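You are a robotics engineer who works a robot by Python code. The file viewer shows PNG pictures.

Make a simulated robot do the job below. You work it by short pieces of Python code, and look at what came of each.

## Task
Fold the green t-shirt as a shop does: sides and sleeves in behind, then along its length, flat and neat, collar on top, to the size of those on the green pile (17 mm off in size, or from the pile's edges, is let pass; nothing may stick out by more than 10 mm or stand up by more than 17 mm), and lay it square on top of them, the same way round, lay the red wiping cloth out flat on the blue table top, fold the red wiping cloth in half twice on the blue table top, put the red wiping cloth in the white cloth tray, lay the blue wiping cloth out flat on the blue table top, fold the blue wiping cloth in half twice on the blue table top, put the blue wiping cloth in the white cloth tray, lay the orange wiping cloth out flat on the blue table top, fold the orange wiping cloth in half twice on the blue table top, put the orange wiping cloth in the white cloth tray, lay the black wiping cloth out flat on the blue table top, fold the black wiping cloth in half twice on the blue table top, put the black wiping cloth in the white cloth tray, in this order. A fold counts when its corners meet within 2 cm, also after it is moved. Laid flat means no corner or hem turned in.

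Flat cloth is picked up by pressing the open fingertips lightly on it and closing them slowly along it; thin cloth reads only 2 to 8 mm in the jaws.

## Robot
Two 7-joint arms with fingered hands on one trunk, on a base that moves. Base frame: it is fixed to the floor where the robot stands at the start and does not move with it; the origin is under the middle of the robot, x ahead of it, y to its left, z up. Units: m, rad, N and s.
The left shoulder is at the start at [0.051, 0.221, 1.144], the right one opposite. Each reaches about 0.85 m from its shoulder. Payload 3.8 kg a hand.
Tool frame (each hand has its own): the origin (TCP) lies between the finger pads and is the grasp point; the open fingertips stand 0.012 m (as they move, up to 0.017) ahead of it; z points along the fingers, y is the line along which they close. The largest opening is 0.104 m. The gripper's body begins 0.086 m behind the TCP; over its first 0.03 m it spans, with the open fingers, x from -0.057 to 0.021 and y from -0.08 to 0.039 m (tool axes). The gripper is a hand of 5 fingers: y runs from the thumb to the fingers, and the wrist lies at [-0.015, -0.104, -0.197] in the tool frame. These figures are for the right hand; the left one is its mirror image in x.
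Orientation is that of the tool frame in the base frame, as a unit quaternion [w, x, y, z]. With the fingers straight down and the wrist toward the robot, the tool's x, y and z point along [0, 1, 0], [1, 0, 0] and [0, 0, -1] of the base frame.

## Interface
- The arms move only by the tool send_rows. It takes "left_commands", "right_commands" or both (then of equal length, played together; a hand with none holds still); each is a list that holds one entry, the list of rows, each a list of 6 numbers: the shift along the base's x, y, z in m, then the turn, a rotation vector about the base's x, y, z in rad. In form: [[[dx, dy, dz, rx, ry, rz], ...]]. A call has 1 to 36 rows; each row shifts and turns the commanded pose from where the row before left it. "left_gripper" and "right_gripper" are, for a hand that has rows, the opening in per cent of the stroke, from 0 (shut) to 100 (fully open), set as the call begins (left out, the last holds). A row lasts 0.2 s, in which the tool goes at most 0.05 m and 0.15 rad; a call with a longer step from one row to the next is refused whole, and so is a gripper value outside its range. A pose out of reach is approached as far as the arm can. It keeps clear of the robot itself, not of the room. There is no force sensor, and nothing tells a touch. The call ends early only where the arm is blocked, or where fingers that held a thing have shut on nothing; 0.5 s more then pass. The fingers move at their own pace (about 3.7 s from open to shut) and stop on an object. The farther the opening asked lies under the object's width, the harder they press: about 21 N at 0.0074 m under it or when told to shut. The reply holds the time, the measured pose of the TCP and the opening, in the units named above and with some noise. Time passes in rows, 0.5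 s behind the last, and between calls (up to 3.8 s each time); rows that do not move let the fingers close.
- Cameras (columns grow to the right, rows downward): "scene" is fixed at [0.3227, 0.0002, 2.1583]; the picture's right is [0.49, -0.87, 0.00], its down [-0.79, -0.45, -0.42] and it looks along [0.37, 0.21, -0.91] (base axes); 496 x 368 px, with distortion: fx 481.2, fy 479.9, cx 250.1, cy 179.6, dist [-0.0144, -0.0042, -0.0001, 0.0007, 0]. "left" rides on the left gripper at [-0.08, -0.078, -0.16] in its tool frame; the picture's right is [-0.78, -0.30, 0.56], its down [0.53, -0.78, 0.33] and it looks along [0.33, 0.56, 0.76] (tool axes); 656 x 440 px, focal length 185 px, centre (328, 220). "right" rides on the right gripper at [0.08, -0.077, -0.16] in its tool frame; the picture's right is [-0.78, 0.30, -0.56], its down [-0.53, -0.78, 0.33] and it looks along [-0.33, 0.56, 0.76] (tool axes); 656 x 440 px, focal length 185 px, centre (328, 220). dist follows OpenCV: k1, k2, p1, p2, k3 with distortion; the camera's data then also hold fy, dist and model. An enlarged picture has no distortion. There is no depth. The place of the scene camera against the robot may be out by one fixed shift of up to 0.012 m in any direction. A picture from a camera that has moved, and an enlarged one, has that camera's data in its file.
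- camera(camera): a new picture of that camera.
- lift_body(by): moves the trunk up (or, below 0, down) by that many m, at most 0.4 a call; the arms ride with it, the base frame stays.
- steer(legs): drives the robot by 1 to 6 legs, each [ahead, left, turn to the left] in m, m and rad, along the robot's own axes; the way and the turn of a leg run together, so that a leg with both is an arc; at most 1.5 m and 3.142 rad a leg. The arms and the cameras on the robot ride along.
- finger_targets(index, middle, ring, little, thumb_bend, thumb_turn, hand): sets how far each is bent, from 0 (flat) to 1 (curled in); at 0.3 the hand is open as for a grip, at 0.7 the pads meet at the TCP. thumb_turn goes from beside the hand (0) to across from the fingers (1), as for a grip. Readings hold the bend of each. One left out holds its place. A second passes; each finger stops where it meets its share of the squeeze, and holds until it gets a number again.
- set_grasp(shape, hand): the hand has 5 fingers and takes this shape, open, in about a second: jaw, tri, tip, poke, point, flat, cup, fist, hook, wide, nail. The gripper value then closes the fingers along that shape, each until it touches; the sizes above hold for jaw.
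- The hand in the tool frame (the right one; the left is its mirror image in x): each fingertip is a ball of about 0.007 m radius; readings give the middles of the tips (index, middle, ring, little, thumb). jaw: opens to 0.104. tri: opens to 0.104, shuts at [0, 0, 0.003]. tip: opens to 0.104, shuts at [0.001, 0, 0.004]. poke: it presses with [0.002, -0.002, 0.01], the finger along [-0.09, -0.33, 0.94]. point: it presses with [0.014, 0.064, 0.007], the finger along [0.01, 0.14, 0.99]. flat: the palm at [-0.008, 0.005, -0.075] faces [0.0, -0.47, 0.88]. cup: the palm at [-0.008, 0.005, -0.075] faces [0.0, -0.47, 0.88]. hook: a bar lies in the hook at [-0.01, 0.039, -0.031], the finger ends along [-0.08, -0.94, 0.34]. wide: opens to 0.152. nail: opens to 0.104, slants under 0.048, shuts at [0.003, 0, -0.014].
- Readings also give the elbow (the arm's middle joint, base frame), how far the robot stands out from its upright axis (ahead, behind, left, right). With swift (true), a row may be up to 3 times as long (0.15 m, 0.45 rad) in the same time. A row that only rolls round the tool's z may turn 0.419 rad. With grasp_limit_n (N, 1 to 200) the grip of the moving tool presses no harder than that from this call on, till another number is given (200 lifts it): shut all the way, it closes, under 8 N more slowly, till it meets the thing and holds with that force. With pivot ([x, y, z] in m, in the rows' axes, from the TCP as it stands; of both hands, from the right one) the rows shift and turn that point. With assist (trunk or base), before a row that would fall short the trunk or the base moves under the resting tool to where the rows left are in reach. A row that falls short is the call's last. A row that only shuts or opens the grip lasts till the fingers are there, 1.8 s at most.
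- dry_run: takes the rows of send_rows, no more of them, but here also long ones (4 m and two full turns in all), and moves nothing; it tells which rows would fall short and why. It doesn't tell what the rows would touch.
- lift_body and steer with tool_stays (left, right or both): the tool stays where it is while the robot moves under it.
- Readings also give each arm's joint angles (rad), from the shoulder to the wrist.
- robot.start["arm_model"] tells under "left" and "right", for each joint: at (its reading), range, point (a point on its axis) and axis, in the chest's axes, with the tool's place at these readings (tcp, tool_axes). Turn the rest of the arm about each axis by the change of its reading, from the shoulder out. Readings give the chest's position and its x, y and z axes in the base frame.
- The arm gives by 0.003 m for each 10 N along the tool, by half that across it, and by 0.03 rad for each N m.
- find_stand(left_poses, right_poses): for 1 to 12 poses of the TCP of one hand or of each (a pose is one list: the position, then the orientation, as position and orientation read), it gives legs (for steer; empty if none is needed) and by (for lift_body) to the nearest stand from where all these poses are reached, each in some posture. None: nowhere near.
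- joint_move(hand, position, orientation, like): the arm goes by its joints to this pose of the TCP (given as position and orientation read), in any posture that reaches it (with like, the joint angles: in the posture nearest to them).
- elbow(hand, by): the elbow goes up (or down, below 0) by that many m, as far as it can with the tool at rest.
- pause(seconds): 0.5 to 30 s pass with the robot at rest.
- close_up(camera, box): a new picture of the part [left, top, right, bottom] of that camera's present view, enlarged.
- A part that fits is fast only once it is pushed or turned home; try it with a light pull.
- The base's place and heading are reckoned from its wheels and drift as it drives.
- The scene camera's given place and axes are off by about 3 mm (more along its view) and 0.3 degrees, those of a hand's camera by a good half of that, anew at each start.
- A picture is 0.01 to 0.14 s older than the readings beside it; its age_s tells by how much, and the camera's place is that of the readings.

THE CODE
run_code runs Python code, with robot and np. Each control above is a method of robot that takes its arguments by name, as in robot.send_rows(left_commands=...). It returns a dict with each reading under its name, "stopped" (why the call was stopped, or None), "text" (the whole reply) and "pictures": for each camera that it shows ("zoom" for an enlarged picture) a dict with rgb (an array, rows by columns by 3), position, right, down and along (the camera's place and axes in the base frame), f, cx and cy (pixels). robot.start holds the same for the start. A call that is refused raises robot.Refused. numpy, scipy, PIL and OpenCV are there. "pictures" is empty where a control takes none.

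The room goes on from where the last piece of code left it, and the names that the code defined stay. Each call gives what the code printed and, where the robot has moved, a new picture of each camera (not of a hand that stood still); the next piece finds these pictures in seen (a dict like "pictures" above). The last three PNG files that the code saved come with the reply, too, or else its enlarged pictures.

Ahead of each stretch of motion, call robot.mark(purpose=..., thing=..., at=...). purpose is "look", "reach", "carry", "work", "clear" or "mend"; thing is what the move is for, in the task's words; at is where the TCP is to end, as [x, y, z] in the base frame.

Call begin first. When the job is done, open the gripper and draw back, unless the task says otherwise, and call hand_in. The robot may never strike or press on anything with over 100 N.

Request:
begin()

```text
The code runs in /workdir/runs/start0.
t: 0.0
left_position: [0.4608, 0.3615, 1.3734]
left_orientation: [-0.001, 0.706, 0.708, -0.004]
left_grip_width: 0.1036
left_shape: jaw
left_bend: [0.3, 0.3, 0.3, 0.3, 0.3, 0.97]
left_fingertips: [[-0.0053, 0.0579, 0.0028], [0.0111, 0.0586, 0.004], [0.0277, 0.0598, -0.0001], [0.0432, 0.0573, -0.0194], [0.0004, -0.0595, 0.0015]]
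left_joint angles: [-0.04, 2.344, 0.81, 1.18, 2.091, -1.607, 0.202]
left_elbow: [0.1119, 0.415, 1.355]
right_position: [0.2948, -0.0589, 1.4013]
right_orientation: [-0.001, 0.708, 0.707, 0.002]
right_grip_width: 0.1036
right_shape: jaw
right_bend: [0.3, 0.3, 0.3, 0.3, 0.3, 0.97]
right_fingertips: [[0.0057, 0.0576, 0.0033], [-0.0109, 0.0594, 0.0031], [-0.0287, 0.0592, 0.0001], [-0.0437, 0.0568, -0.0198], [0.0007, -0.0587, 0.0016]]
right_joint angles: [2.831, 0.476, -1.354, 1.484, -1.154, 2.011, -1.988]
right_elbow: [0.166, -0.3291, 1.3909]
trunk travel left (down, up): [-0.222, 0.234]
robot x, y, heading: [0.002, -0.0028, -0.001]
stands out: [0.54, 0.32, 0.49, 0.4]
chest position: [0.0119, 0.0001, 1.1493]
chest axes: [[0.9895, 0.0, -0.1446], [0.0, 1.0, -0.0001], [0.1446, 0.0001, 0.9895]]
at 0 s; pictures: scene, right, left
```

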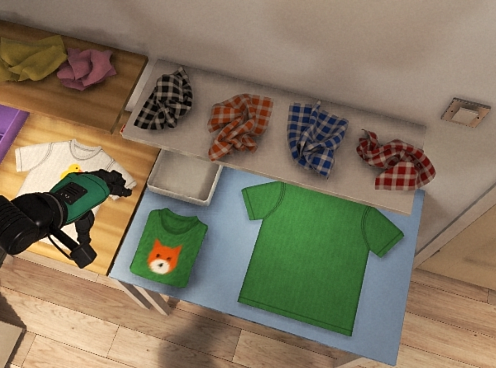

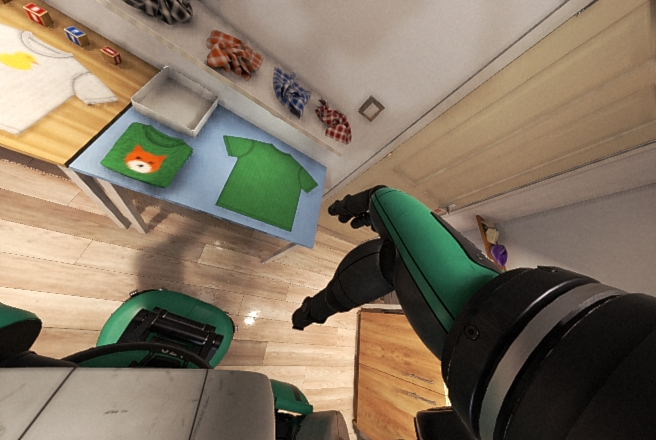

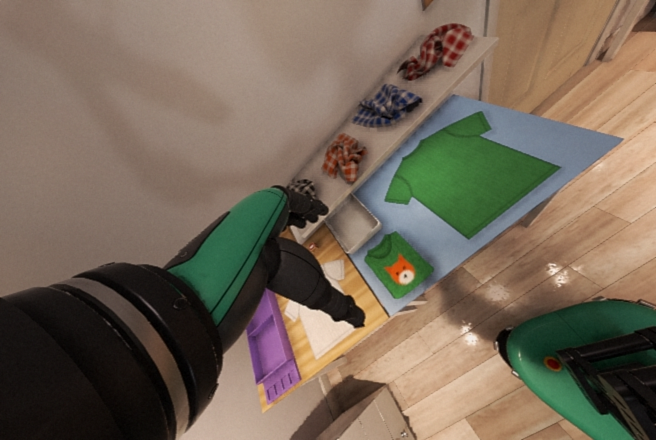

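```python
import numpy as np, cv2, json
from PIL import Image
S=robot.start
for k,v in S.items():
    if k not in('pictures','text'): print(k,v)
for k,p in S['pictures'].items():
    print(k,{a:b for a,b in p.items() if a!='rgb'})
def big(p,name,s=3):
    Image.fromarray(p['rgb']).resize((p['rgb'].shape[1]*s,p['rgb'].shape[0]*s),Image.BICUBIC).save(name)
r=robot.close_up(camera='scene',box=[100,50,450,368])
z=r['pictures']['zoom'];print({a:b for a,b in z.items() if a!='rgb'},z['rgb'].shape)
```

```text
stopped None
t 0.0
left_position [0.4608, 0.3615, 1.3734]
left_orientation [-0.001, 0.706, 0.708, -0.004]
left_grip_width 0.1036
left_shape jaw
left_bend [0.3, 0.3, 0.3, 0.3, 0.3, 0.97]
left_fingertips [[-0.0053, 0.0579, 0.0028], [0.0111, 0.0586, 0.004], [0.0277, 0.0598, -0.0001], [0.0432, 0.0573, -0.0194], [0.0004, -0.0595, 0.0015]]
left_joint angles [-0.04, 2.344, 0.81, 1.18, 2.091, -1.607, 0.202]
left_elbow [0.1119, 0.415, 1.355]
right_position [0.2948, -0.0589, 1.4013]
right_orientation [-0.001, 0.708, 0.707, 0.002]
right_grip_width 0.1036
right_shape jaw
right_bend [0.3, 0.3, 0.3, 0.3, 0.3, 0.97]
right_fingertips [[0.0057, 0.0576, 0.0033], [-0.0109, 0.0594, 0.0031], [-0.0287, 0.0592, 0.0001], [-0.0437, 0.0568, -0.0198], [0.0007, -0.0587, 0.0016]]
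right_joint angles [2.831, 0.476, -1.354, 1.484, -1.154, 2.011, -1.988]
right_elbow [0.166, -0.3291, 1.3909]
trunk travel left (down, up) [-0.222, 0.234]
robot x, y, heading [0.002, -0.0028, -0.001]
stands out [0.54, 0.32, 0.49, 0.4]
chest position [0.0119, 0.0001, 1.1493]
chest axes [[0.9895, 0.0, -0.1446], [0.0, 1.0, -0.0001], [0.1446, 0.0001, 0.9895]]
arm_model {'left': {'at': [-0.04032, 2.34363, 0.80983, 1.18002, 2.0916, -1.60832, 0.20193], 'range': [[-1.15192, 2.96706], [-0.40143, 2.56563], [-2.56563, 2.56563], [0.03491, 2.51327], [-2.86234, 2.86234], [-2.00713, 2.00713], [-3.00197, 3.00197]], 'point': [[0.0397, 0.152, 0.0002], [0.0397, 0.221, 0.0002], [0.0422, 0.2837, 0.0614], [0.0689, 0.4151, 0.2185], [0.1317, 0.4199, 0.3075], [0.2804, 0.3765, 0.4679], [0.3193, 0.3765, 0.429]], 'axis': [[0.0, -1.0, -0.0001], [0.9992, 0.0, -0.04], [-0.028, -0.7159, -0.6977], [0.7039, 0.4815, -0.5223], [-0.6669, 0.1949, -0.7192], [-0.1382, -0.9808, -0.1376], [-0.7067, 0.0003, 0.7076]], 'slides': [False, False, False, False, False, False, False], 'tcp': [0.4112, 0.3612, 0.2871], 'tool_axes': [[-0.0038, 1.0, -0.0042], [0.9903, 0.0043, 0.1385], [0.1385, -0.0036, -0.9903]]}, 'right': {'at': [2.8304, 0.47665, -1.35385, 1.48423, -1.15419, 2.00992, -1.98758], 'range': [[-1.15192, 2.96706], [-0.40143, 2.56563], [-2.56563, 2.56563], [0.03491, 2.51327], [-2.86234, 2.86234], [-2.00713, 2.00713], [-3.00197, 3.00197]], 'point': [[0.0398, -0.1522, 0.0002], [0.0398, -0.2212, 0.0002], [0.0636, -0.2614, 0.0743], [0.1172, -0.3295, 0.2618], [0.1207, -0.2587, 0.3446], [0.1109, -0.0748, 0.4704], [0.1501, -0.0746, 0.4318]], 'axis': [[0.0, -1.0, -0.0001], [0.952, 0.0, -0.3061], [0.2719, -0.4589, 0.8458], [-0.9599, -0.1913, 0.2048], [-0.044, 0.8247, 0.5638], [-0.6415, 0.4093, -0.6488], [0.7119, 0.0026, -0.7023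]], 'slides': [False, False, False, False, False, False, False], 'tcp': [0.243, -0.059, 0.2906], 'tool_axes': [[0.0015, 1.0, 0.0053], [0.9893, -0.0022, 0.1459], [0.1459, 0.005, -0.9893]]}}
scene {'position': array([3.2270e-01, 2.0000e-04, 2.1583e+00]), 'right': array([ 0.4903, -0.8715,  0.    ]), 'down': array([-0.7911, -0.445 , -0.4197]), 'along': array([ 0.3658,  0.2058, -0.9077]), 'f': 481.2, 'cx': 250.1, 'cy': 179.6, 'fy': 479.9, 'dist': array([-0.0144, -0.0042, -0.0001,  0.0007,  0.    ]), 'model': 'radial', 'age_s': 0.029}
right {'position': array([0.2172, 0.0195, 1.5622]), 'right': array([ 0.293 , -0.7795,  0.5537]), 'down': array([-0.7779, -0.531 , -0.3359]), 'along': array([ 0.5559, -0.3323, -0.7619]), 'f': 185.1, 'cx': 328.0, 'cy': 220.0, 'age_s': 0.022}
left {'position': array([0.3851, 0.2819, 1.5347]), 'right': array([-0.2964, -0.7796, -0.5518]), 'down': array([-0.7808,  0.5305, -0.3302]), 'along': array([ 0.55  ,  0.333 , -0.7659]), 'f': 185.1, 'cx': 328.0, 'cy': 220.0, 'age_s': 0.021}
{'position': array([3.2270e-01, 2.0000e-04, 2.1583e+00]), 'right': array([ 0.4903, -0.8715,  0.    ]), 'down': array([-0.7911, -0.445 , -0.4197]), 'along': array([ 0.3658,  0.2058, -0.9077]), 'f': 554.3, 'cx': 219.2, 'cy': 150.1, 'age_s': 0.029} (369, 496, 3)
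at 0 s; pictures: 002_zoom.png
```

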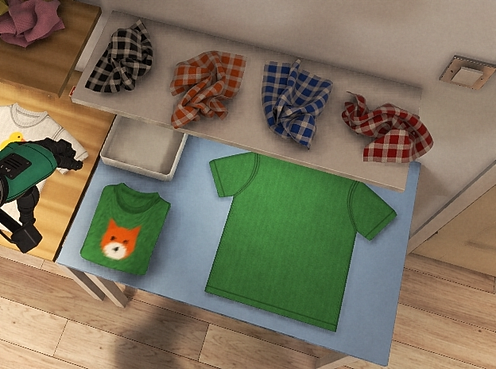

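```python
def ray(p,u,v):
    if 'dist' in p and p.get('dist') is not None:
        K=np.array([[p['f'],0,p['cx']],[0,p.get('fy',p['f']),p['cy']],[0,0,1]])
        x,y=cv2.undistortPoints(np.array([[[u,v]]],float),K,np.array(p['dist']))[0,0]
    else:
        x,y=(u-p['cx'])/p['f'],(v-p['cy'])/p['f']
    d=np.array(p['along'])+x*np.array(p['right'])+y*np.array(p['down'])
    return np.array(p['position'],float),d/np.linalg.norm(d)
def onz(p,u,v,z):
    o,d=ray(p,u,v);return o+d*(z-o[2])/d[2]
def proj(p,P):
    P=np.asarray(P,float);q=P-np.array(p['position'])
    x=q@np.array(p['right']);y=q@np.array(p['down']);w=q@np.array(p['along'])
    w=np.where(w<1e-3,1e-3,w)
    x=x/w;y=y/w
    if 'dist' in p and p.get('dist') is not None:
        k1,k2,p1,p2,k3=p['dist'];r2=x*x+y*y;c=1+k1*r2+k2*r2*r2+k3*r2**3
        x,y=x*c+2*p1*x*y+p2*(r2+2*x*x),y*c+p1*(r2+2*y*y)+2*p2*x*y
    return np.stack([p['f']*x+p['cx'],p.get('fy',p['f'])*y+p['cy']],-1)
def tri(obs):
    A=np.zeros((3,3));b=np.zeros(3)
    for p,u,v in obs:
        o,d=ray(p,u,v);M=np.eye(3)-np.outer(d,d);A+=M;b+=M@o
    X=np.linalg.solve(A,b)
    return X.round(4),[ (proj(p,X)-[u,v]).round(1) for p,u,v in obs]
def zoom(cam,box):
    return robot.close_up(camera=cam,box=box)['pictures']['zoom']
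zr=zoom('right',[60,0,380,260]); zl=zoom('left',[300,0,656,330]); zs=zoom('scene',[100,50,450,368])
for n,z in(('r',zr),('l',zl),('s',zs)):
    print(z['rgb'].shape); big(z,f'z{n}.png',2)
```

```text
(440, 656, 3)
(440, 656, 3)
(369, 496, 3)
at 0 s; pictures: zr.png, zl.png, zs.png
```

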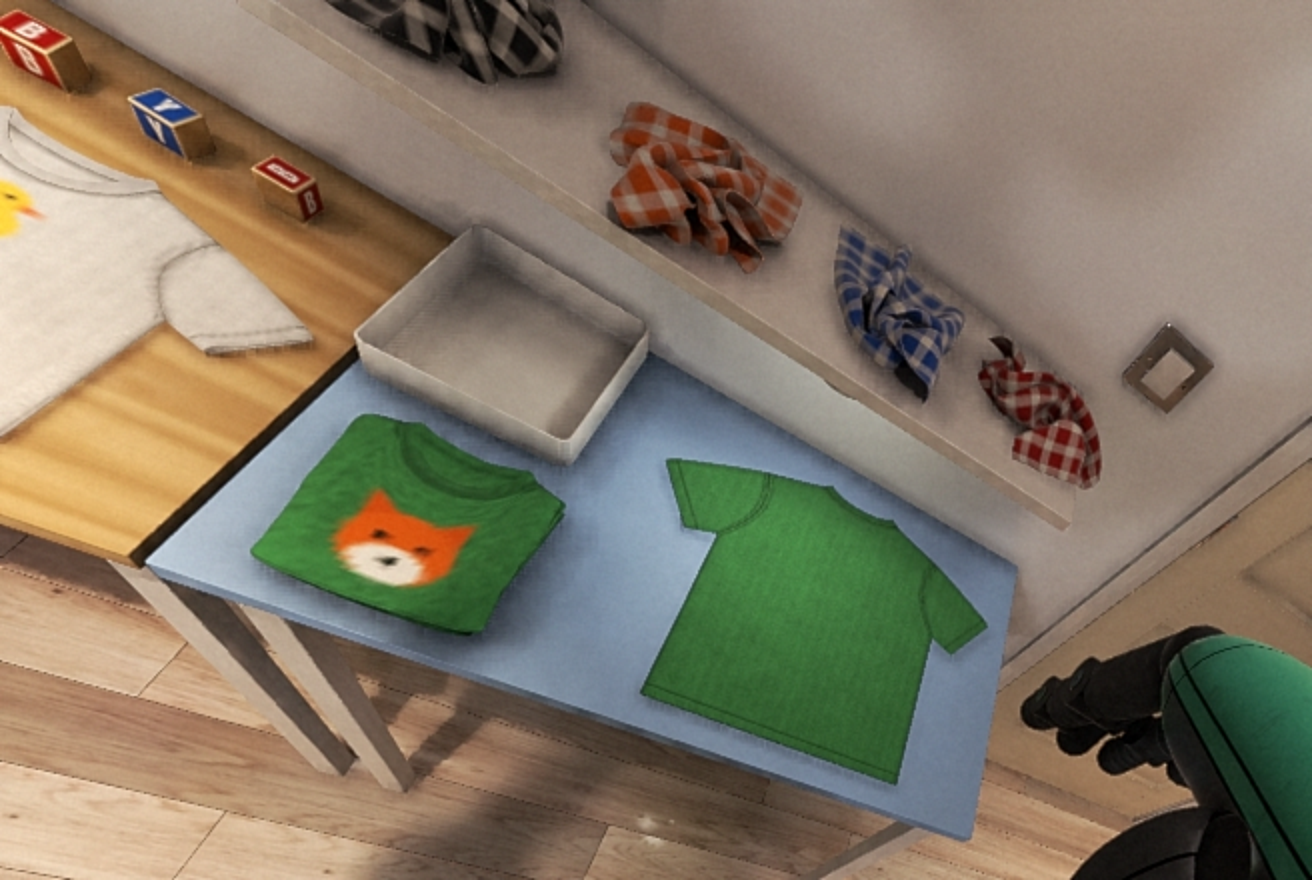

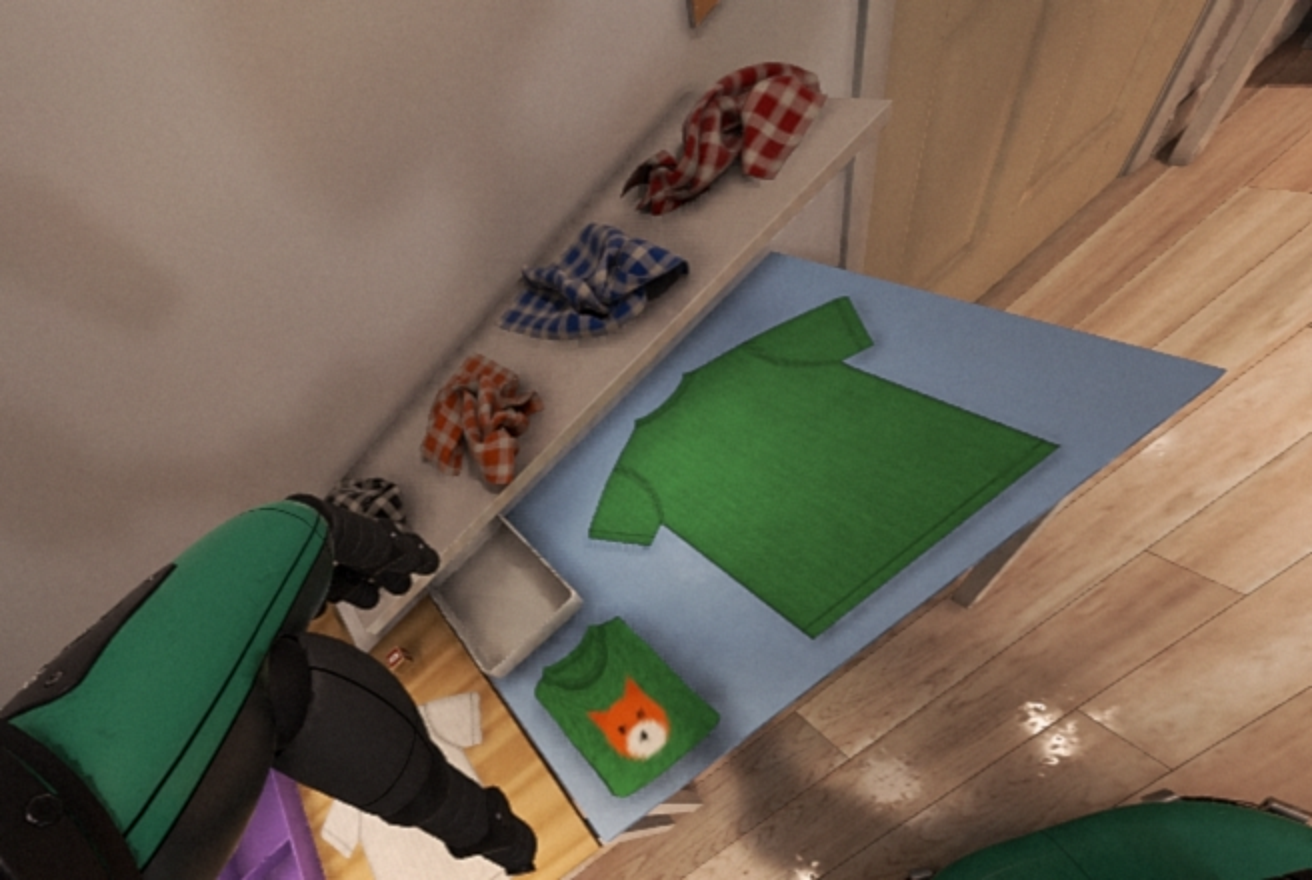

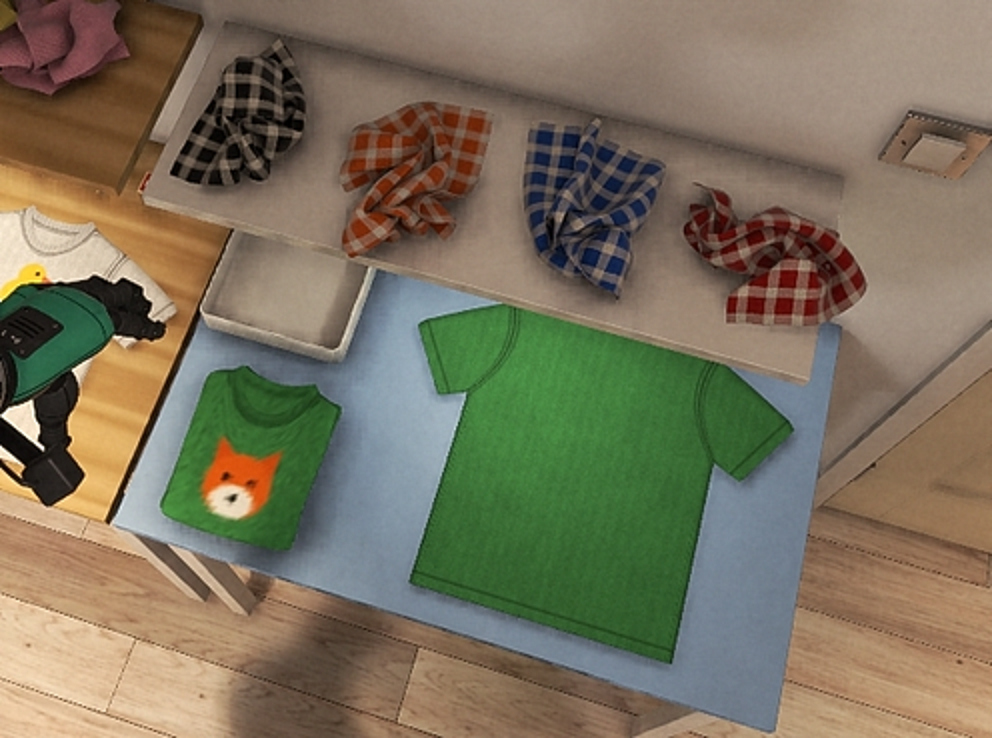

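```python
def T3(r=None,l=None,s=None):
    o=[]
    for z,q in((zr,r),(zl,l),(zs,s)):
        if q: o.append((z,q[0]/2-.25,q[1]/2-.25))
    return tri(o)
pts={'hemL':((641,691),(814,638),(410,582)),'hemR':((896,783),(1060,446),(672,662)),
'slvLtop':((667,459),(588,537),(418,323)),'slvLbot':((684,528),(650,545),(438,393)),'pitL':((716,534),(662,525),(467,393)),
'slvRtop':((987,626),(848,296),(794,428)),'slvRbot':((950,654),(873,344),(739,480)),'pitR':((932,640),(843,362),(713,464)),
'neckL':((832,486),(636,421),None),'neckR':((893,520),(684,374),None),
'tabFR':((971,838),(1226,370),(776,731)),'tabFL':((146,564),(604,841),(112,521)),'tabBR':((1018,568),(773,251),(840,324)),
'shelfFR':((1071,522),(891,100),(809,379)),'shelfFL':(None,(365,643),(141,195)),
'trayFR':((567,441),(578,597),(343,350)),'trayFL':((355,335),(494,673),(201,313)),'trayBR':((648,327),None,None),
'nose':((387,561),(644,736),(231,498)),'earL':((378,489),(589,712),(222,437)),'earR':((474,527),(629,679),(281,451)),
'pileFL':((250,551),(620,797),(160,508)),'pileFR':((483,630),(719,718),(291,549)),'pileBR':((565,504),(617,617),(341,404)),}
for k,v in pts.items():
    if sum(x is not None for x in v)>1: print(k,*T3(*v))
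```

```text
hemL [0.5307 0.1553 0.8005] [array([-1.8,  0.5]), array([ 1.4, -0.1]), array([ 0.7, -1.6])]
hemR [ 0.6035 -0.1592  0.7871] [array([-0.9,  0.9]), array([ 1.7, -0.7]), array([ 0.1, -1.7])]
slvLtop [0.829  0.3144 0.7991] [array([-2.4, -0. ]), array([ 0., -1.]), array([0.9, 0.1])]
slvLbot [0.7581 0.2443 0.7932] [array([-1.7, -0.2]), array([ 0.4, -0.5]), array([ 0.7, -0.3])]
pitL [0.7768 0.2123 0.7944] [array([-1.9,  0.2]), array([ 0.6, -0.9]), array([ 0.4, -0.7])]
slvRtop [ 0.9442 -0.1781  0.7858] [array([-1. ,  0.6]), array([ 0.5, -1.3]), array([-0. , -0.5])]
slvRbot [ 0.8458 -0.1425  0.7892] [array([-1.1,  0.3]), array([ 1.3, -0.8]), array([ 0.2, -1.1])]
pitR [ 0.8501 -0.1065  0.7859] [array([-1.4,  0.2]), array([ 1.3, -1. ]), array([ 0.5, -1. ])]
neckL [0.9862 0.1432 0.7838] [array([-1.6,  0.9]), array([-0.2, -1.6])]
neckR [1.0085 0.0411 0.7845] [array([-1.3,  0.8]), array([-0.2, -1.6])]
tabFR [ 0.5952 -0.2975  0.7781] [array([-0.6,  0.8]), array([ 2.6, -0.4]), array([ 0.2, -2.1])]
tabFL [0.4155 0.5138 0.7856] [array([-3.1, -0.3]), array([-0.4,  1.2]), array([ 2.6, -0.5])]
tabBR [ 1.115  -0.1814  0.7798] [array([-1.6, -0.1]), array([ 0.3, -1.3]), array([1. , 0.4])]
shelfFR [ 0.8559 -0.1299  1.1104] [array([-2.1,  0.4]), array([ 3. , -2.8]), array([ 0.5, -1.6])]
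shelfFL [0.7102 0.6067 1.0707] [array([ 0.5, -0.4]), array([-0.7, -0.2])]
trayFR [0.7281 0.3716 0.8445] [array([-1.5,  1.4]), array([-0.9, -2.4]), array([-0.9,  0.9])]
trayFL [0.6775 0.5416 0.8661] [array([-2.6, -0.2]), array([-2.1, -0.6]), array([2.2, 2. ])]
nose [0.506  0.3891 0.8317] [array([-2.8, -0.4]), array([0.4, 0.5]), array([ 1.8, -0.7])]
earL [0.5629 0.4388 0.8386] [array([-2.6, -0.8]), array([-0. ,  0.5]), array([ 1.9, -0.2])]
earR [0.5832 0.3688 0.8312] [array([-2.9, -0.1]), array([-0.1, -0.8]), array([1. , 0.1])]
pileFL [0.453  0.4554 0.8311] [array([-3.4, -0.6]), array([-0.4,  0.7]), array([ 2.4, -0.1])]
pileFR [0.4914 0.2961 0.8257] [array([-4.1,  0.7]), array([ 1.4, -0.8]), array([ 1. , -1.7])]
pileBR [0.6766 0.3407 0.8142] [array([-2.5, -0. ]), array([-0.1, -0.9]), array([0.8, 0.1])]
at 0 s; pictures: none, as the robot has not moved
```

```python
from scipy.optimize import least_squares
from scipy.spatial.transform import Rotation as Ro
def adj(p,w,t):
    q=dict(p);R=Ro.from_rotvec(w).as_matrix()
    for k in('right','down','along'): q[k]=R@np.array(p[k])
    q['position']=np.array(p['position'])+t
    return q
keys=[k for k,v in pts.items() if sum(x is not None for x in v)>1]
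X0=np.array([T3(*pts[k])[0] for k in keys])
def res(x):
    cs=[adj(z,x[6*i:6*i+3],x[6*i+3:6*i+6]) for i,z in enumerate((zr,zl,zs))]
    X=x[18:].reshape(-1,3);r=[]
    for k,P in zip(keys,X):
        for c,q in zip(cs,pts[k]):
            if q: r+=list((proj(c,P)-[q[0]/2-.25,q[1]/2-.25])/(0.5 if k[:3] in('hem','slv','pit','tab','nos','ear') else 2))
    r+=list(x[0:3]/.005)+list(x[3:6]/.003)+list(x[6:9]/.005)+list(x[9:12]/.003)+list(x[12:15]/.005)+list(x[15:18]/.007)
    D=dict(zip(keys,X))
    for grp in(['hemL','hemR','slvLtop','slvLbot','pitL','slvRtop','slvRbot','pitR'],['tabFR','tabFL','tabBR']):
        zz=np.array([D[k][2] for k in grp]); r+=list((zz-zz.mean())/.002)
    r.append((D['shelfFR'][2]-D['shelfFL'][2])/.003)
    return np.array(r)
o=least_squares(res,np.r_[np.zeros(18),X0.ravel()],loss='soft_l1')
print(o.cost,o.x[:18].reshape(3,6).round(4))
D=dict(zip(keys,o.x[18:].reshape(-1,3)))
e=D['tabFL']-D['tabFR'];TH=np.arctan2(-e[0],e[1]);print('TH',TH,np.degrees(TH))
RT=Ro.from_rotvec([0,0,TH]).as_matrix()
for k in keys: print(k,D[k].round(4),(RT.T@D[k]).round(4))
CAL={'right':o.x[0:6],'left':o.x[6:12],'scene':o.x[12:18]}
```

```text
19.337887022677563 [[-0.0013  0.005   0.0018 -0.0002 -0.0001 -0.0028]
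 [ 0.0049 -0.0009 -0.0014 -0.0002  0.0002  0.0029]
 [-0.0017 -0.0029 -0.0007  0.0027 -0.0002 -0.0002]]
TH 0.21611531763032577 12.382495588346899
hemL [0.539  0.1561 0.768 ] [0.56   0.0369 0.768 ]
hemR [ 0.6105 -0.1654  0.7668] [ 0.5608 -0.2924  0.7668]
slvLtop [0.8479 0.3209 0.7672] [0.897  0.1316 0.7672]
slvLbot [0.772  0.2476 0.7663] [0.8071 0.0763 0.7663]
pitL [0.7917 0.2148 0.7667] [0.8193 0.04   0.7667]
slvRtop [ 0.9581 -0.1843  0.7663] [ 0.8963 -0.3854  0.7663]
slvRbot [ 0.859  -0.1486  0.7671] [ 0.8071 -0.3294  0.7671]
pitR [ 0.8622 -0.111   0.7661] [ 0.8184 -0.2933  0.7661]
neckL [1.0011 0.1443 0.7628] [ 1.0087 -0.0738  0.7628]
neckR [1.0211 0.0402 0.7662] [ 1.006  -0.1797  0.7662]
tabFR [ 0.6017 -0.3059  0.7587] [ 0.5221 -0.4279  0.7587]
tabFL [0.4191 0.5257 0.7577] [0.5221 0.4236 0.7577]
tabBR [ 1.133  -0.1877  0.7587] [ 1.0664 -0.4263  0.7587]
shelfFR [ 0.8666 -0.1343  1.099 ] [ 0.8176 -0.317   1.099 ]
shelfFL [0.7033 0.5904 1.0987] [0.8135 0.4258 1.0987]
trayFR [0.7419 0.3794 0.8196] [0.806  0.2115 0.8196]
trayFL [0.6929 0.5586 0.834 ] [0.7965 0.397  0.834 ]
nose [0.5137 0.3983 0.8007] [0.5872 0.2789 0.8007]
earL [0.5729 0.4506 0.8062] [0.6562 0.3173 0.8062]
earR [0.594  0.3767 0.8011] [0.6609 0.2406 0.8011]
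pileFL [0.4587 0.467  0.8002] [0.5482 0.3577 0.8002]
pileFR [0.4988 0.3009 0.7973] [0.5517 0.1869 0.7973]
pileBR [0.6904 0.348  0.7831] [0.7489 0.1919 0.7831]
at 0 s; pictures: none, as the robot has not moved
```

```python
def B(p): return RT@np.asarray(p,float)      # table frame -> base
def Tt(p): return RT.T@np.asarray(p,float)
def cal(p,name): return adj(p,CAL[name][:3],CAL[name][3:])
def ortho(p,z,u0,u1,v0,v1,ppm=1500,grid=0.05,name=None,marks=()):
    H=int((u1-u0)*ppm);W=int((v1-v0)*ppm)
    uu=u1-(np.arange(H)+.5)/ppm; vv=v1-(np.arange(W)+.5)/ppm
    U,V=np.meshgrid(uu,vv,indexing='ij')
    P=np.stack([U,V,np.full_like(U,z)],-1)@RT.T
    q=proj(p,P).astype(np.float32)
    im=cv2.remap(np.ascontiguousarray(p['rgb']),q[...,0],q[...,1],cv2.INTER_CUBIC)
    if grid:
        ov=im.copy()
        for u in np.arange(np.ceil(u0/grid)*grid,u1,grid):
            y=int((u1-u)*ppm);cv2.line(ov,(0,y),(W,y),(255,255,255),1)
        for v in np.arange(np.ceil(v0/grid)*grid,v1,grid):
            x=int((v1-v)*ppm);cv2.line(ov,(x,0),(x,H),(255,255,255),1)
        im=cv2.addWeighted(ov,.3,im,.7,0)
        for u in np.arange(np.ceil(u0/grid)*grid,u1,grid):
            cv2.putText(im,'%.2f'%u,(2,int((u1-u)*ppm)-2),0,.4,(255,255,0),1,cv2.LINE_AA)
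        for v in np.arange(np.ceil(v0/grid)*grid,v1,grid):
            cv2.putText(im,'%.2f'%v,(int((v1-v)*ppm)+2,12),0,.4,(255,255,0),1,cv2.LINE_AA)
    for m in marks: cv2.circle(im,(int((v1-m[1])*ppm),int((u1-m[0])*ppm)),4,(255,0,255),1,cv2.LINE_AA)
    if name: Image.fromarray(im).save(name)
    return im
def zbox(cam,p,pts3,pad=6):
    q=proj(p,np.array([B(x) for x in pts3]));h,w=p['rgb'].shape[:2]
    return [int(max(0,q[:,0].min()-pad)),int(max(0,q[:,1].min()-pad)),int(min(w,q[:,0].max()+pad)),int(min(h,q[:,1].max()+pad))]
SC=S['pictures']['scene']
def top(z,u0,u1,v0,v1,ppm=1500,name='top.png',grid=.05,marks=()):
    zz=cal(zoom('scene',zbox('scene',SC,[(u,v,z) for u in(u0,u1) for v in(v0,v1)])),'scene')
    ortho(zz,z,u0,u1,v0,v1,ppm,grid,name,marks);return zz
ortho(cal(zr,'right'),.767,.5,1.08,-.45,.2,1400,name='a.png')
pile0=top(.80,.5,.82,.14,.44,2500,'b.png')
zr2=cal(zoom('right',[80,100,210,200]),'right');ortho(zr2,.80,.5,.82,.14,.44,2500,name='c.png')
AM=S['arm_model']
def fk(h,q):
    m=AM[h];R=np.eye(3);t=np.zeros(3);P=[];A=[]
    for i in range(7):
        p=np.array(m['point'][i]);a=np.array(m['axis'][i]);a=a/np.linalg.norm(a)
        P.append(R@p+t);A.append(R@a)
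        Ri=Ro.from_rotvec(a*(q[i]-m['at'][i])).as_matrix()
        t=R@(p-Ri@p)+t;R=R@Ri
    return R@np.array(m['tcp'])+t,R@np.array(m['tool_axes']).T,np.array(P),np.array(A)
for h in('left','right'):
    p,R,P,A=fk(h,np.zeros(7));print(h,p.round(3),R.round(2),P.round(3),A.round(2),sep='\n')
```

```text
left
[ 0.005  0.206 -0.84 ]
[[-0.   0.8 -0.6]
 [ 1.   0.   0. ]
 [ 0.  -0.6 -0.8]]
[[ 0.04   0.152  0.   ]
 [ 0.04   0.221  0.   ]
 [ 0.04   0.221 -0.087]
 [ 0.069  0.221 -0.292]
 [ 0.04   0.221 -0.397]
 [ 0.04   0.221 -0.62 ]
 [ 0.04   0.221 -0.675]]
[[ 0. -1. -0.]
 [ 1. -0.  0.]
 [-0. -0.  1.]
 [ 0. -1. -0.]
 [-0. -0.  1.]
 [ 0. -1. -0.]
 [-0. -0.  1.]]
right
[ 0.005 -0.206 -0.84 ]
[[-0.   0.8 -0.6]
 [ 1.   0.   0. ]
 [ 0.  -0.6 -0.8]]
[[ 0.04  -0.152  0.   ]
 [ 0.04  -0.221  0.   ]
 [ 0.04  -0.221 -0.087]
 [ 0.069 -0.221 -0.292]
 [ 0.04  -0.221 -0.397]
 [ 0.04  -0.221 -0.62 ]
 [ 0.04  -0.221 -0.675]]
[[ 0. -1. -0.]
 [-1. -0. -0.]
 [ 0.  0. -1.]
 [-0. -1. -0.]
 [ 0.  0. -1.]
 [-0. -1. -0.]
 [ 0.  0. -1.]]
at 0 s; pictures: a.png, b.png, c.png
```

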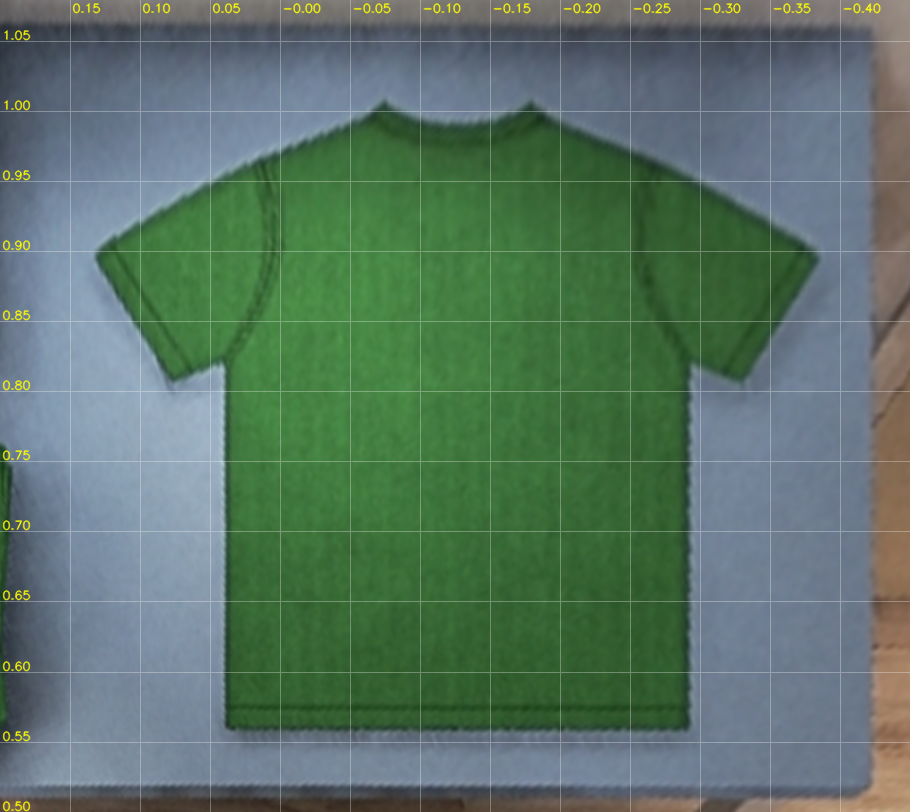

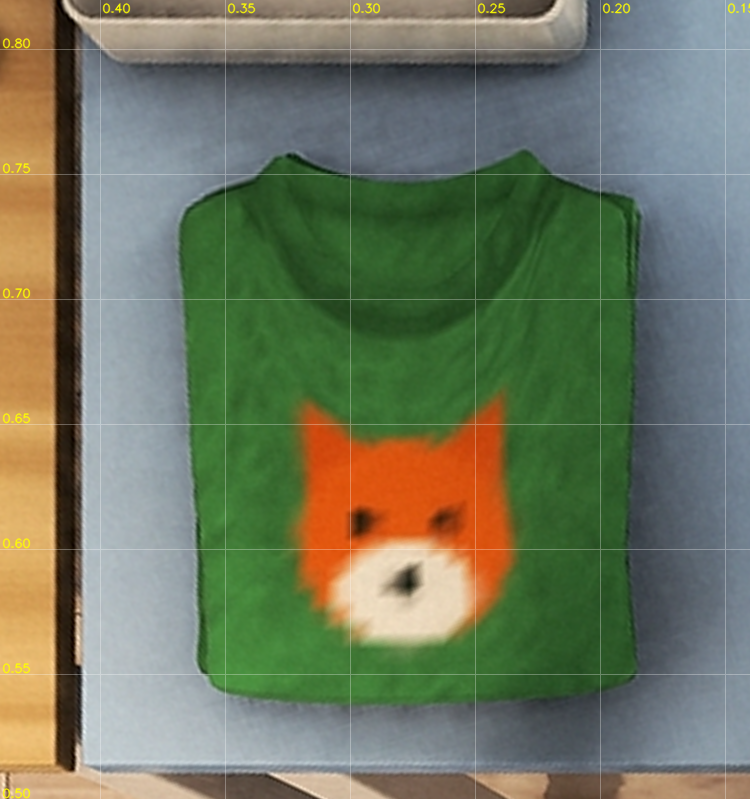

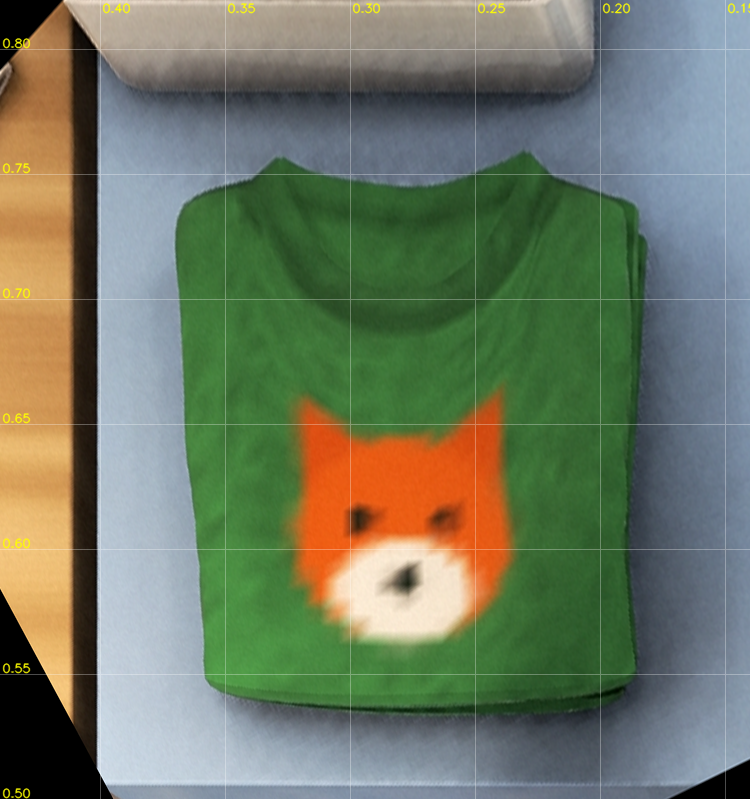

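```python
R0=np.array([[0,1,0],[1,0,0],[0,0,-1.]])
def ori(yaw=0,pitch=0,roll=0):
    # table frame. yaw about z; pitch>0: fingers point outward (away from wrist side); roll about the closing axis
    return Ro.from_euler('z',yaw,degrees=True).as_matrix()@Ro.from_euler('y',-pitch,degrees=True).as_matrix()@Ro.from_euler('x',roll,degrees=True).as_matrix()@R0
def quat(Rb):
    q=Ro.from_matrix(Rb).as_quat();return [float(q[3]),float(q[0]),float(q[1]),float(q[2])]
def unq(q): return Ro.from_quat([q[1],q[2],q[3],q[0]]).as_matrix()
def chestT(bu,bv,hd=0,cp=(0.01,0,1.149),pitch=.145):
    Rz=Ro.from_euler('z',hd).as_matrix()
    return np.array([bu,bv,0])+Rz@np.array(cp),Rz@Ro.from_euler('y',pitch).as_matrix()
NAT={'left':np.array([.5,.6,0,1.4,0,0,0]),'right':np.array([.5,.6,0,1.4,0,0,0])}
def ik(h,p,R,ch,q0=None,w=.02):
    c,Rc=ch;pc=Rc.T@(np.array(p)-c);Rt=Rc.T@R;rg=np.array(AM[h]['range'])
    q0=NAT[h] if q0 is None else np.array(q0)
    def f(q):
        a,b,_,_=fk(h,q);return np.r_[(a-pc)*10,Ro.from_matrix(b@Rt.T).as_rotvec()*2,w*(q-q0)*[1,2,1,.5,.5,.7,.3]]
    o=least_squares(f,np.clip(q0,rg[:,0]+.06,rg[:,1]-.06),bounds=(rg[:,0]+.05,rg[:,1]-.05),max_nfev=60)
    a,b,P,_=fk(h,o.x)
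    return o.x,np.linalg.norm(a-pc),c+Rc@P[3],c+Rc@P[5]
np.set_printoptions(precision=3,suppress=True,linewidth=160)
ch=chestT(.22,-.12)
for h,p,R in [('left',(.89,.12,.77),ori(-90)),('left',(.89,.12,.77),ori(-70,15)),('left',(.89,-.03,.87),ori(-70,0)),('left',(.89,-.19,.78),ori(-70,0)),('left',(.89,-.19,.78),ori(-70,-20)),
  ('right',(.575,.03,.77),ori(90)),('right',(.575,.03,.77),ori(70,10)),('right',(.575,-.11,.78),ori(70,30))]:
    print(h,p,*ik(h,p,R,ch))
print(robot.find_stand(left_poses=[list(B((.89,.12,.77)))+quat(RT@ori(-70)),list(B((.89,-.19,.78)))+quat(RT@ori(-70))],right_poses=[list(B((.575,.03,.77)))+quat(RT@ori(70)),list(B((.575,-.11,.77)))+quat(RT@ori(70))])['text'])
big(S['pictures']['right'],'a.png',2)
```

```text
left (0.89, 0.12, 0.77) [ 1.368  0.256 -0.807  0.193  1.493 -1.354 -1.811] 0.021830374130490028 [0.547 0.154 1.065] [0.859 0.214 0.977]
left (0.89, 0.12, 0.77) [ 1.265  0.291 -0.29   0.194  1.336 -1.284 -1.713] 0.008651111276834466 [0.536 0.177 1.046] [0.835 0.261 0.938]
left (0.89, -0.03, 0.87) [ 1.269  0.119 -0.466  0.679  1.026 -1.39  -1.036] 5.095927598185999e-05 [0.544 0.122 1.041] [0.868 0.073 1.067]
left (0.89, -0.19, 0.78) [ 1.342 -0.246 -0.537  0.195  0.992 -0.951 -1.097] 0.013723940576826266 [0.539 0.015 1.065] [ 0.841 -0.082  0.978]
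left (0.89, -0.19, 0.78) [ 1.384 -0.321 -0.662  0.195  0.746 -1.054 -0.847] 0.03245384381298285 [ 0.534 -0.008  1.077] [ 0.83  -0.132  1.004]
right (0.575, 0.03, 0.77) [ 0.717  0.155 -1.063  1.708  0.858 -1.246 -0.441] 2.364434394357485e-05 [ 0.44  -0.361  0.905] [ 0.59  -0.074  0.967]
right (0.575, 0.03, 0.77) [ 0.534  0.255 -1.039  1.891  0.558 -1.03  -0.1  ] 2.009053384461976e-05 [ 0.393 -0.39   0.882] [ 0.542 -0.104  0.946]
right (0.575, -0.11, 0.78) [ 0.04   0.628 -0.537  2.117  1.232 -0.689 -0.848] 6.803769030070158e-06 [ 0.269 -0.5    0.897] [ 0.524 -0.293  0.899]
legs: [[0.3, -0.075, 0.0]]
by: -0.1
at 0 s; pictures: scene, a.png
```

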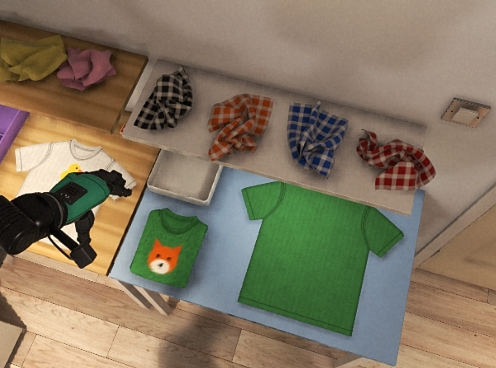

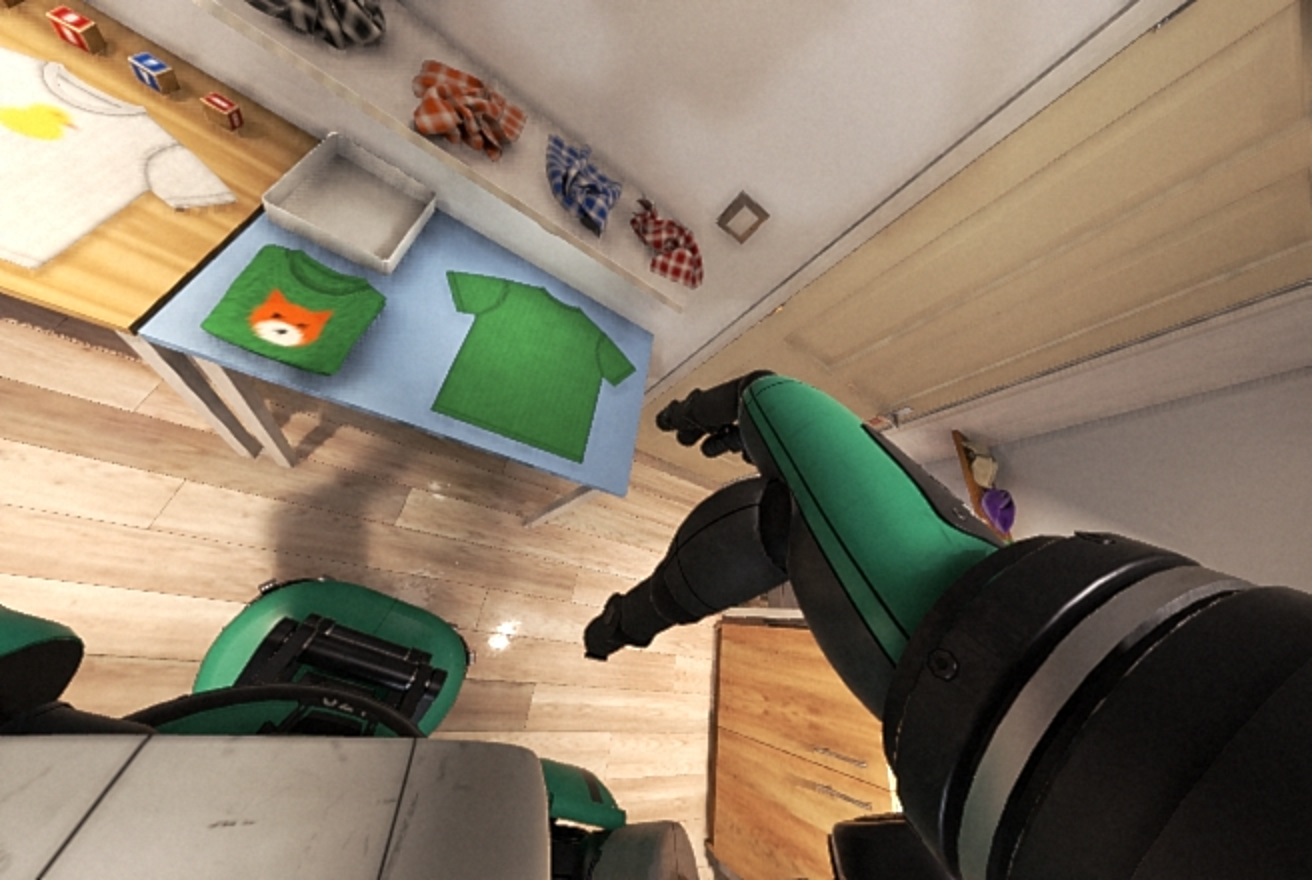

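```python
from scipy.spatial.transform import Slerp
from scipy.interpolate import PchipInterpolator
LAST=dict(S);CMD={}
def meas(h): return Tt(LAST[h+'_position']),RT.T@unq(LAST[h+'_orientation'])
def sync(h=None):
    for k in([h] if h else['left','right']): CMD[k]=meas(k)
sync()
def ypr(R):
    e=Ro.from_matrix(R@R0.T).as_euler('ZYX',degrees=True);return np.array([e[0],-e[1],e[2]]).round(1)
PIC={}
def upd(r,show=True):
    LAST.update({k:v for k,v in r.items() if k!='pictures'});PIC.update(r.get('pictures') or {})
    if r.get('stopped'): print('STOPPED',r['stopped'])
    if show: st()
    return r
def st():
    for h in('left','right'):
        p,R=meas(h);print(h[0],p.round(4),ypr(R),'err',((p-CMD[h][0])*1000).round(1),'w',LAST[h+'_grip_width'],'elb',Tt(LAST[h+'_elbow']),'q',np.round(LAST[h+'_joint angles'],2))
def chest():
    return Tt(LAST['chest position']),RT.T@np.array(LAST['chest axes']).T
def tips(h):
    p,R=meas(h);return p+np.array(LAST[h+'_fingertips'])@R.T
def mark(purpose,thing,at): robot.mark(purpose=purpose,thing=thing,at=[float(x) for x in B(at)])
def plan(wps,v=.03,w=.11,n=None,ease=True):
    # wps: dict hand -> list of (p,R); smooth path through them from the commanded pose
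    hs=list(wps);K=len(wps[hs[0]]);P={};Q={}
    for h in hs:
        P[h]=[np.array(CMD[h][0],float)];Q[h]=[CMD[h][1]]
        for p,R in wps[h]:
            P[h].append(P[h][-1] if p is None else np.array(p,float));Q[h].append(Q[h][-1] if R is None else R)
    d=[max(max(np.linalg.norm(P[h][i+1]-P[h][i])/v,Ro.from_matrix(Q[h][i+1]@Q[h][i].T).magnitude()/w,.05) for h in hs) for i in range(K)]
    t=np.r_[0,np.cumsum(d)];N=n or max(1,int(np.ceil(t[-1]*(1.15 if ease else 1))))
    while True:
        s=np.linspace(0,1,N+1)
        if ease and N>3: s=s-.45*np.sin(2*np.pi*s)/(2*np.pi)
        s=np.clip(s*t[-1],0,t[-1]);out={};ok=True
        for h in hs:
            pp=PchipInterpolator(t,np.array(P[h]))(s) if K>1 else np.array(P[h][0])+np.outer(s/t[-1],P[h][1]-P[h][0])
            rr=Slerp(t,Ro.from_matrix(np.array(Q[h])))(s)
            dp=np.diff(pp,axis=0)@RT.T;dr=(rr[1:]*rr[:-1].inv()).as_rotvec()@RT.T
            if np.linalg.norm(dp,axis=1).max()>.049 or np.linalg.norm(dr,axis=1).max()>.147: ok=False
            out[h]=np.c_[dp,dr]
        if ok: return out
        N+=1
def send(rows,lg=None,rg=None,show=True,**kw):
    N=len(next(iter(rows.values())));r=None
    nch=int(np.ceil(N/36));sz=int(np.ceil(N/nch))
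    for a in range(0,N,sz):
        k=dict(kw)
        for h in rows: k[h+'_commands']=[np.asarray(rows[h])[a:a+sz].tolist()]
        if lg is not None and a==0: k['left_gripper']=lg
        if rg is not None and a==0: k['right_gripper']=rg
        r=robot.send_rows(**k)
        for h in rows:
            p,R=CMD[h]
            for x in np.asarray(rows[h])[a:a+sz]: p=p+RT.T@x[:3];R=Ro.from_rotvec(RT.T@x[3:]).as_matrix()@R
            CMD[h]=(p,R)
        upd(r,False)
        if r.get('stopped'):
            print(r['text'][:600]);st();sync();raise RuntimeError('stopped: '+str(r['stopped']))
    if show: st()
    return r
def W(L,R):
    w={}
    if L is not None: w['left']=L
    if R is not None: w['right']=R
    return w
def go(L=None,R=None,lg=None,rg=None,v=.03,w=.11,n=None,ease=True,hold=0,pre=0,show=True,**kw):
    rows=plan(W(L,R),v,w,n,ease)
    rows={h:np.r_[np.zeros((pre,6)),x,np.zeros((hold,6))] for h,x in rows.items()}
    return send(rows,lg,rg,show,**kw)
def dry(L=None,R=None,v=.045,w=.14):
    rows=plan(W(L,R),v,w,None,False)
    if len(next(iter(rows.values())))>36: rows=plan(W(L,R),v*2,w*2,None,False)
    r=robot.dry_run(**{h+'_commands':[x[:36].tolist()] for h,x in rows.items()});print(r['text'][:900])
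ch=chestT(.28,-.12,0,(0.01,0,1.10))
for h,p,R in [('left',(.75,.15,.95),ori(-70,0,20)),('left',(.89,.12,.77),ori(-85,0,20)),('left',(.89,-.03,.85),ori(-85,-10,35)),('left',(.89,-.19,.79),ori(-85,-25,30)),
  ('right',(.64,-.1,.95),ori(70)),('right',(.575,.03,.77),ori(90)),('right',(.575,-.11,.78),ori(90,35))]:
    print(h,p,*ik(h,p,R,ch))
print(chest())
```

```text
left (0.75, 0.15, 0.95) [-0.248  1.717  0.475  2.099  1.905 -0.866 -0.816] 0.00013331078099968892 [0.375 0.388 1.136] [0.664 0.23  1.14 ]
left (0.89, 0.12, 0.77) [ 0.778  0.528 -0.304  1.302  1.196 -1.372 -1.468] 9.338664285860164e-06 [0.504 0.241 0.904] [0.828 0.219 0.96 ]
left (0.89, -0.03, 0.85) [ 0.889  0.426 -0.61   1.662  0.824 -1.303 -1.068] 1.288531197875038e-05 [0.532 0.206 0.91 ] [0.783 0.034 1.036]
left (0.89, -0.19, 0.79) [ 1.11  -0.073 -0.918  1.108  0.516 -1.338 -0.894] 4.060388608633823e-05 [0.578 0.056 0.945] [ 0.803 -0.178  0.996]
right (0.64, -0.1, 0.95) [ 1.034  0.453 -0.75   2.241  1.171 -1.642  0.156] 1.8484748259749376e-05 [ 0.554 -0.451  0.94 ] [ 0.618 -0.203  1.147]
right (0.575, 0.03, 0.77) [ 0.723  0.194 -1.123  1.966  0.806 -1.353 -0.222] 2.4388323796525207e-05 [ 0.5   -0.371  0.857] [ 0.59  -0.074  0.967]
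right (0.575, -0.11, 0.78) [ 0.094  0.737 -0.528  2.191 -1.494  0.897  2.003] 1.0412734997243572e-05 [ 0.343 -0.526  0.867] [ 0.59  -0.309  0.882]
(array([ 0.012, -0.002,  1.149]), array([[ 0.966,  0.214,  0.141],
       [-0.212,  0.977, -0.031],
       [-0.145, -0.   ,  0.99 ]]))
at 0 s; pictures: none, as the robot has not moved
```

```python
def jmove(h,p,R,like=None):
    k=dict(hand=h,position=[float(x) for x in B(p)],orientation=quat(RT@R))
    if like is not None: k['like']=[float(x) for x in like]
    r=robot.joint_move(**k);CMD[h]=(np.array(p,float),R);upd(r);return r
pl=Tt((.43,.28,.93));Rl=RT.T@ori(-70,0,20)
pr=Tt((.34,-.02,.90));Rr=RT.T@ori(75,5)
ql=ik('left',pl,Rl,chest(),[.5,.6,-.3,1.8,1.2,-1.2,-1])
qr=ik('right',pr,Rr,chest(),[.5,.6,-.7,1.8,1.0,-1.2,-.3]);print(ql,qr)
mark('reach','green t-shirt',pr);jmove('right',pr,Rr,qr[0])
mark('reach','green t-shirt',pl);jmove('left',pl,Rl,ql[0])
print(LAST['stands out'],LAST['chest position'],LAST['trunk travel left (down, up)'])
```

```text
(array([ 0.188,  0.641,  0.298,  2.24 ,  1.197, -1.65 , -0.94 ]), np.float64(1.5732712773249583e-05), array([0.174, 0.374, 0.916]), array([0.413, 0.278, 1.12 ])) (array([ 0.532,  0.637, -0.596,  2.374,  1.072, -1.42 , -0.199]), np.float64(4.397987975475707e-06), array([ 0.081, -0.408,  0.926]), array([ 0.285, -0.207,  1.087]))
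l [0.527 0.254 1.373] [-12.2  -0.4  -0.2] err [-0.2  0.   0.1] w 0.1036 elb [0.198 0.383 1.356] q [-0.04  2.34  0.81  1.18  2.09 -1.61  0.2 ]
r [ 0.328 -0.092  0.899] [62.7  4.8  0.1] err [-0.1  0.  -0.8] w 0.1039 elb [ 0.082 -0.411  0.93 ] q [ 0.54  0.65 -0.61  2.37  1.08 -1.41 -0.19]
l [0.48  0.181 0.929] [-82.6   0.1  20.3] err [-0.3 -0.1 -0.5] w 0.1036 elb [0.161 0.441 0.981] q [ 0.04  0.96  0.28  2.24  1.38 -1.35 -0.86]
r [ 0.328 -0.092  0.899] [62.7  4.8  0.1] err [ 0.   0.1 -0.8] w 0.1039 elb [ 0.082 -0.411  0.929] q [ 0.55  0.65 -0.61  2.37  1.08 -1.41 -0.19]
[0.49, 0.32, 0.54, 0.45] [0.012, 0.0002, 1.1491] [-0.222, 0.234]
at 8 s; pictures: scene, right, left
```

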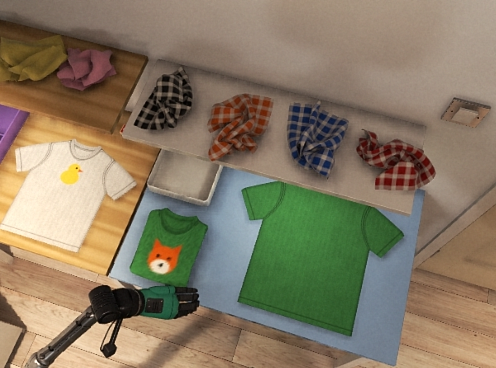

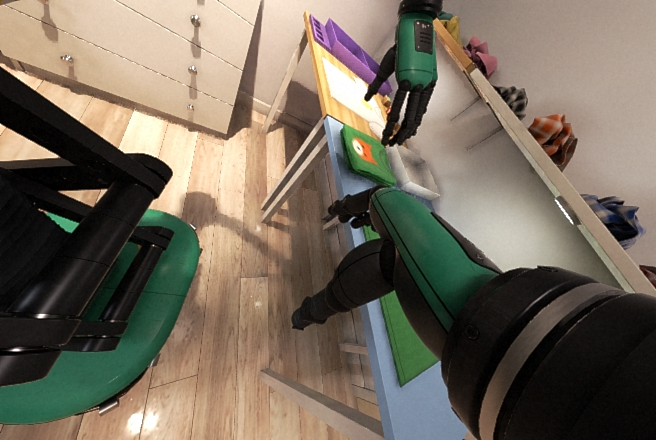

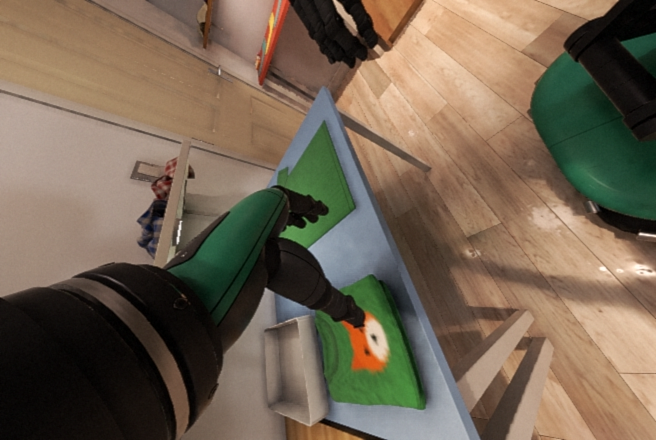

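```python
PR,PL=seen['right'],seen['left']
zr3=zoom('right',[300,0,656,240]);zl3=zoom('left',[130,60,450,300])
big(zr3,'a.png',2);big(zl3,'b.png',2)
for y in(.0,.08,.12):
    o,d=ray(PR,170,172);print('knee',o+d*(y-o[1])/d[1])
    o,d=ray(PL,565,45);print('kneeL',o+d*(-y-o[1])/d[1])
```

```text
knee [0.202 0.    0.915]
kneeL [0.186 0.    0.632]
knee [0.168 0.08  0.788]
kneeL [ 0.161 -0.08   0.523]
knee [0.151 0.12  0.725]
kneeL [ 0.149 -0.12   0.469]
at 8 s; pictures: a.png, b.png
```

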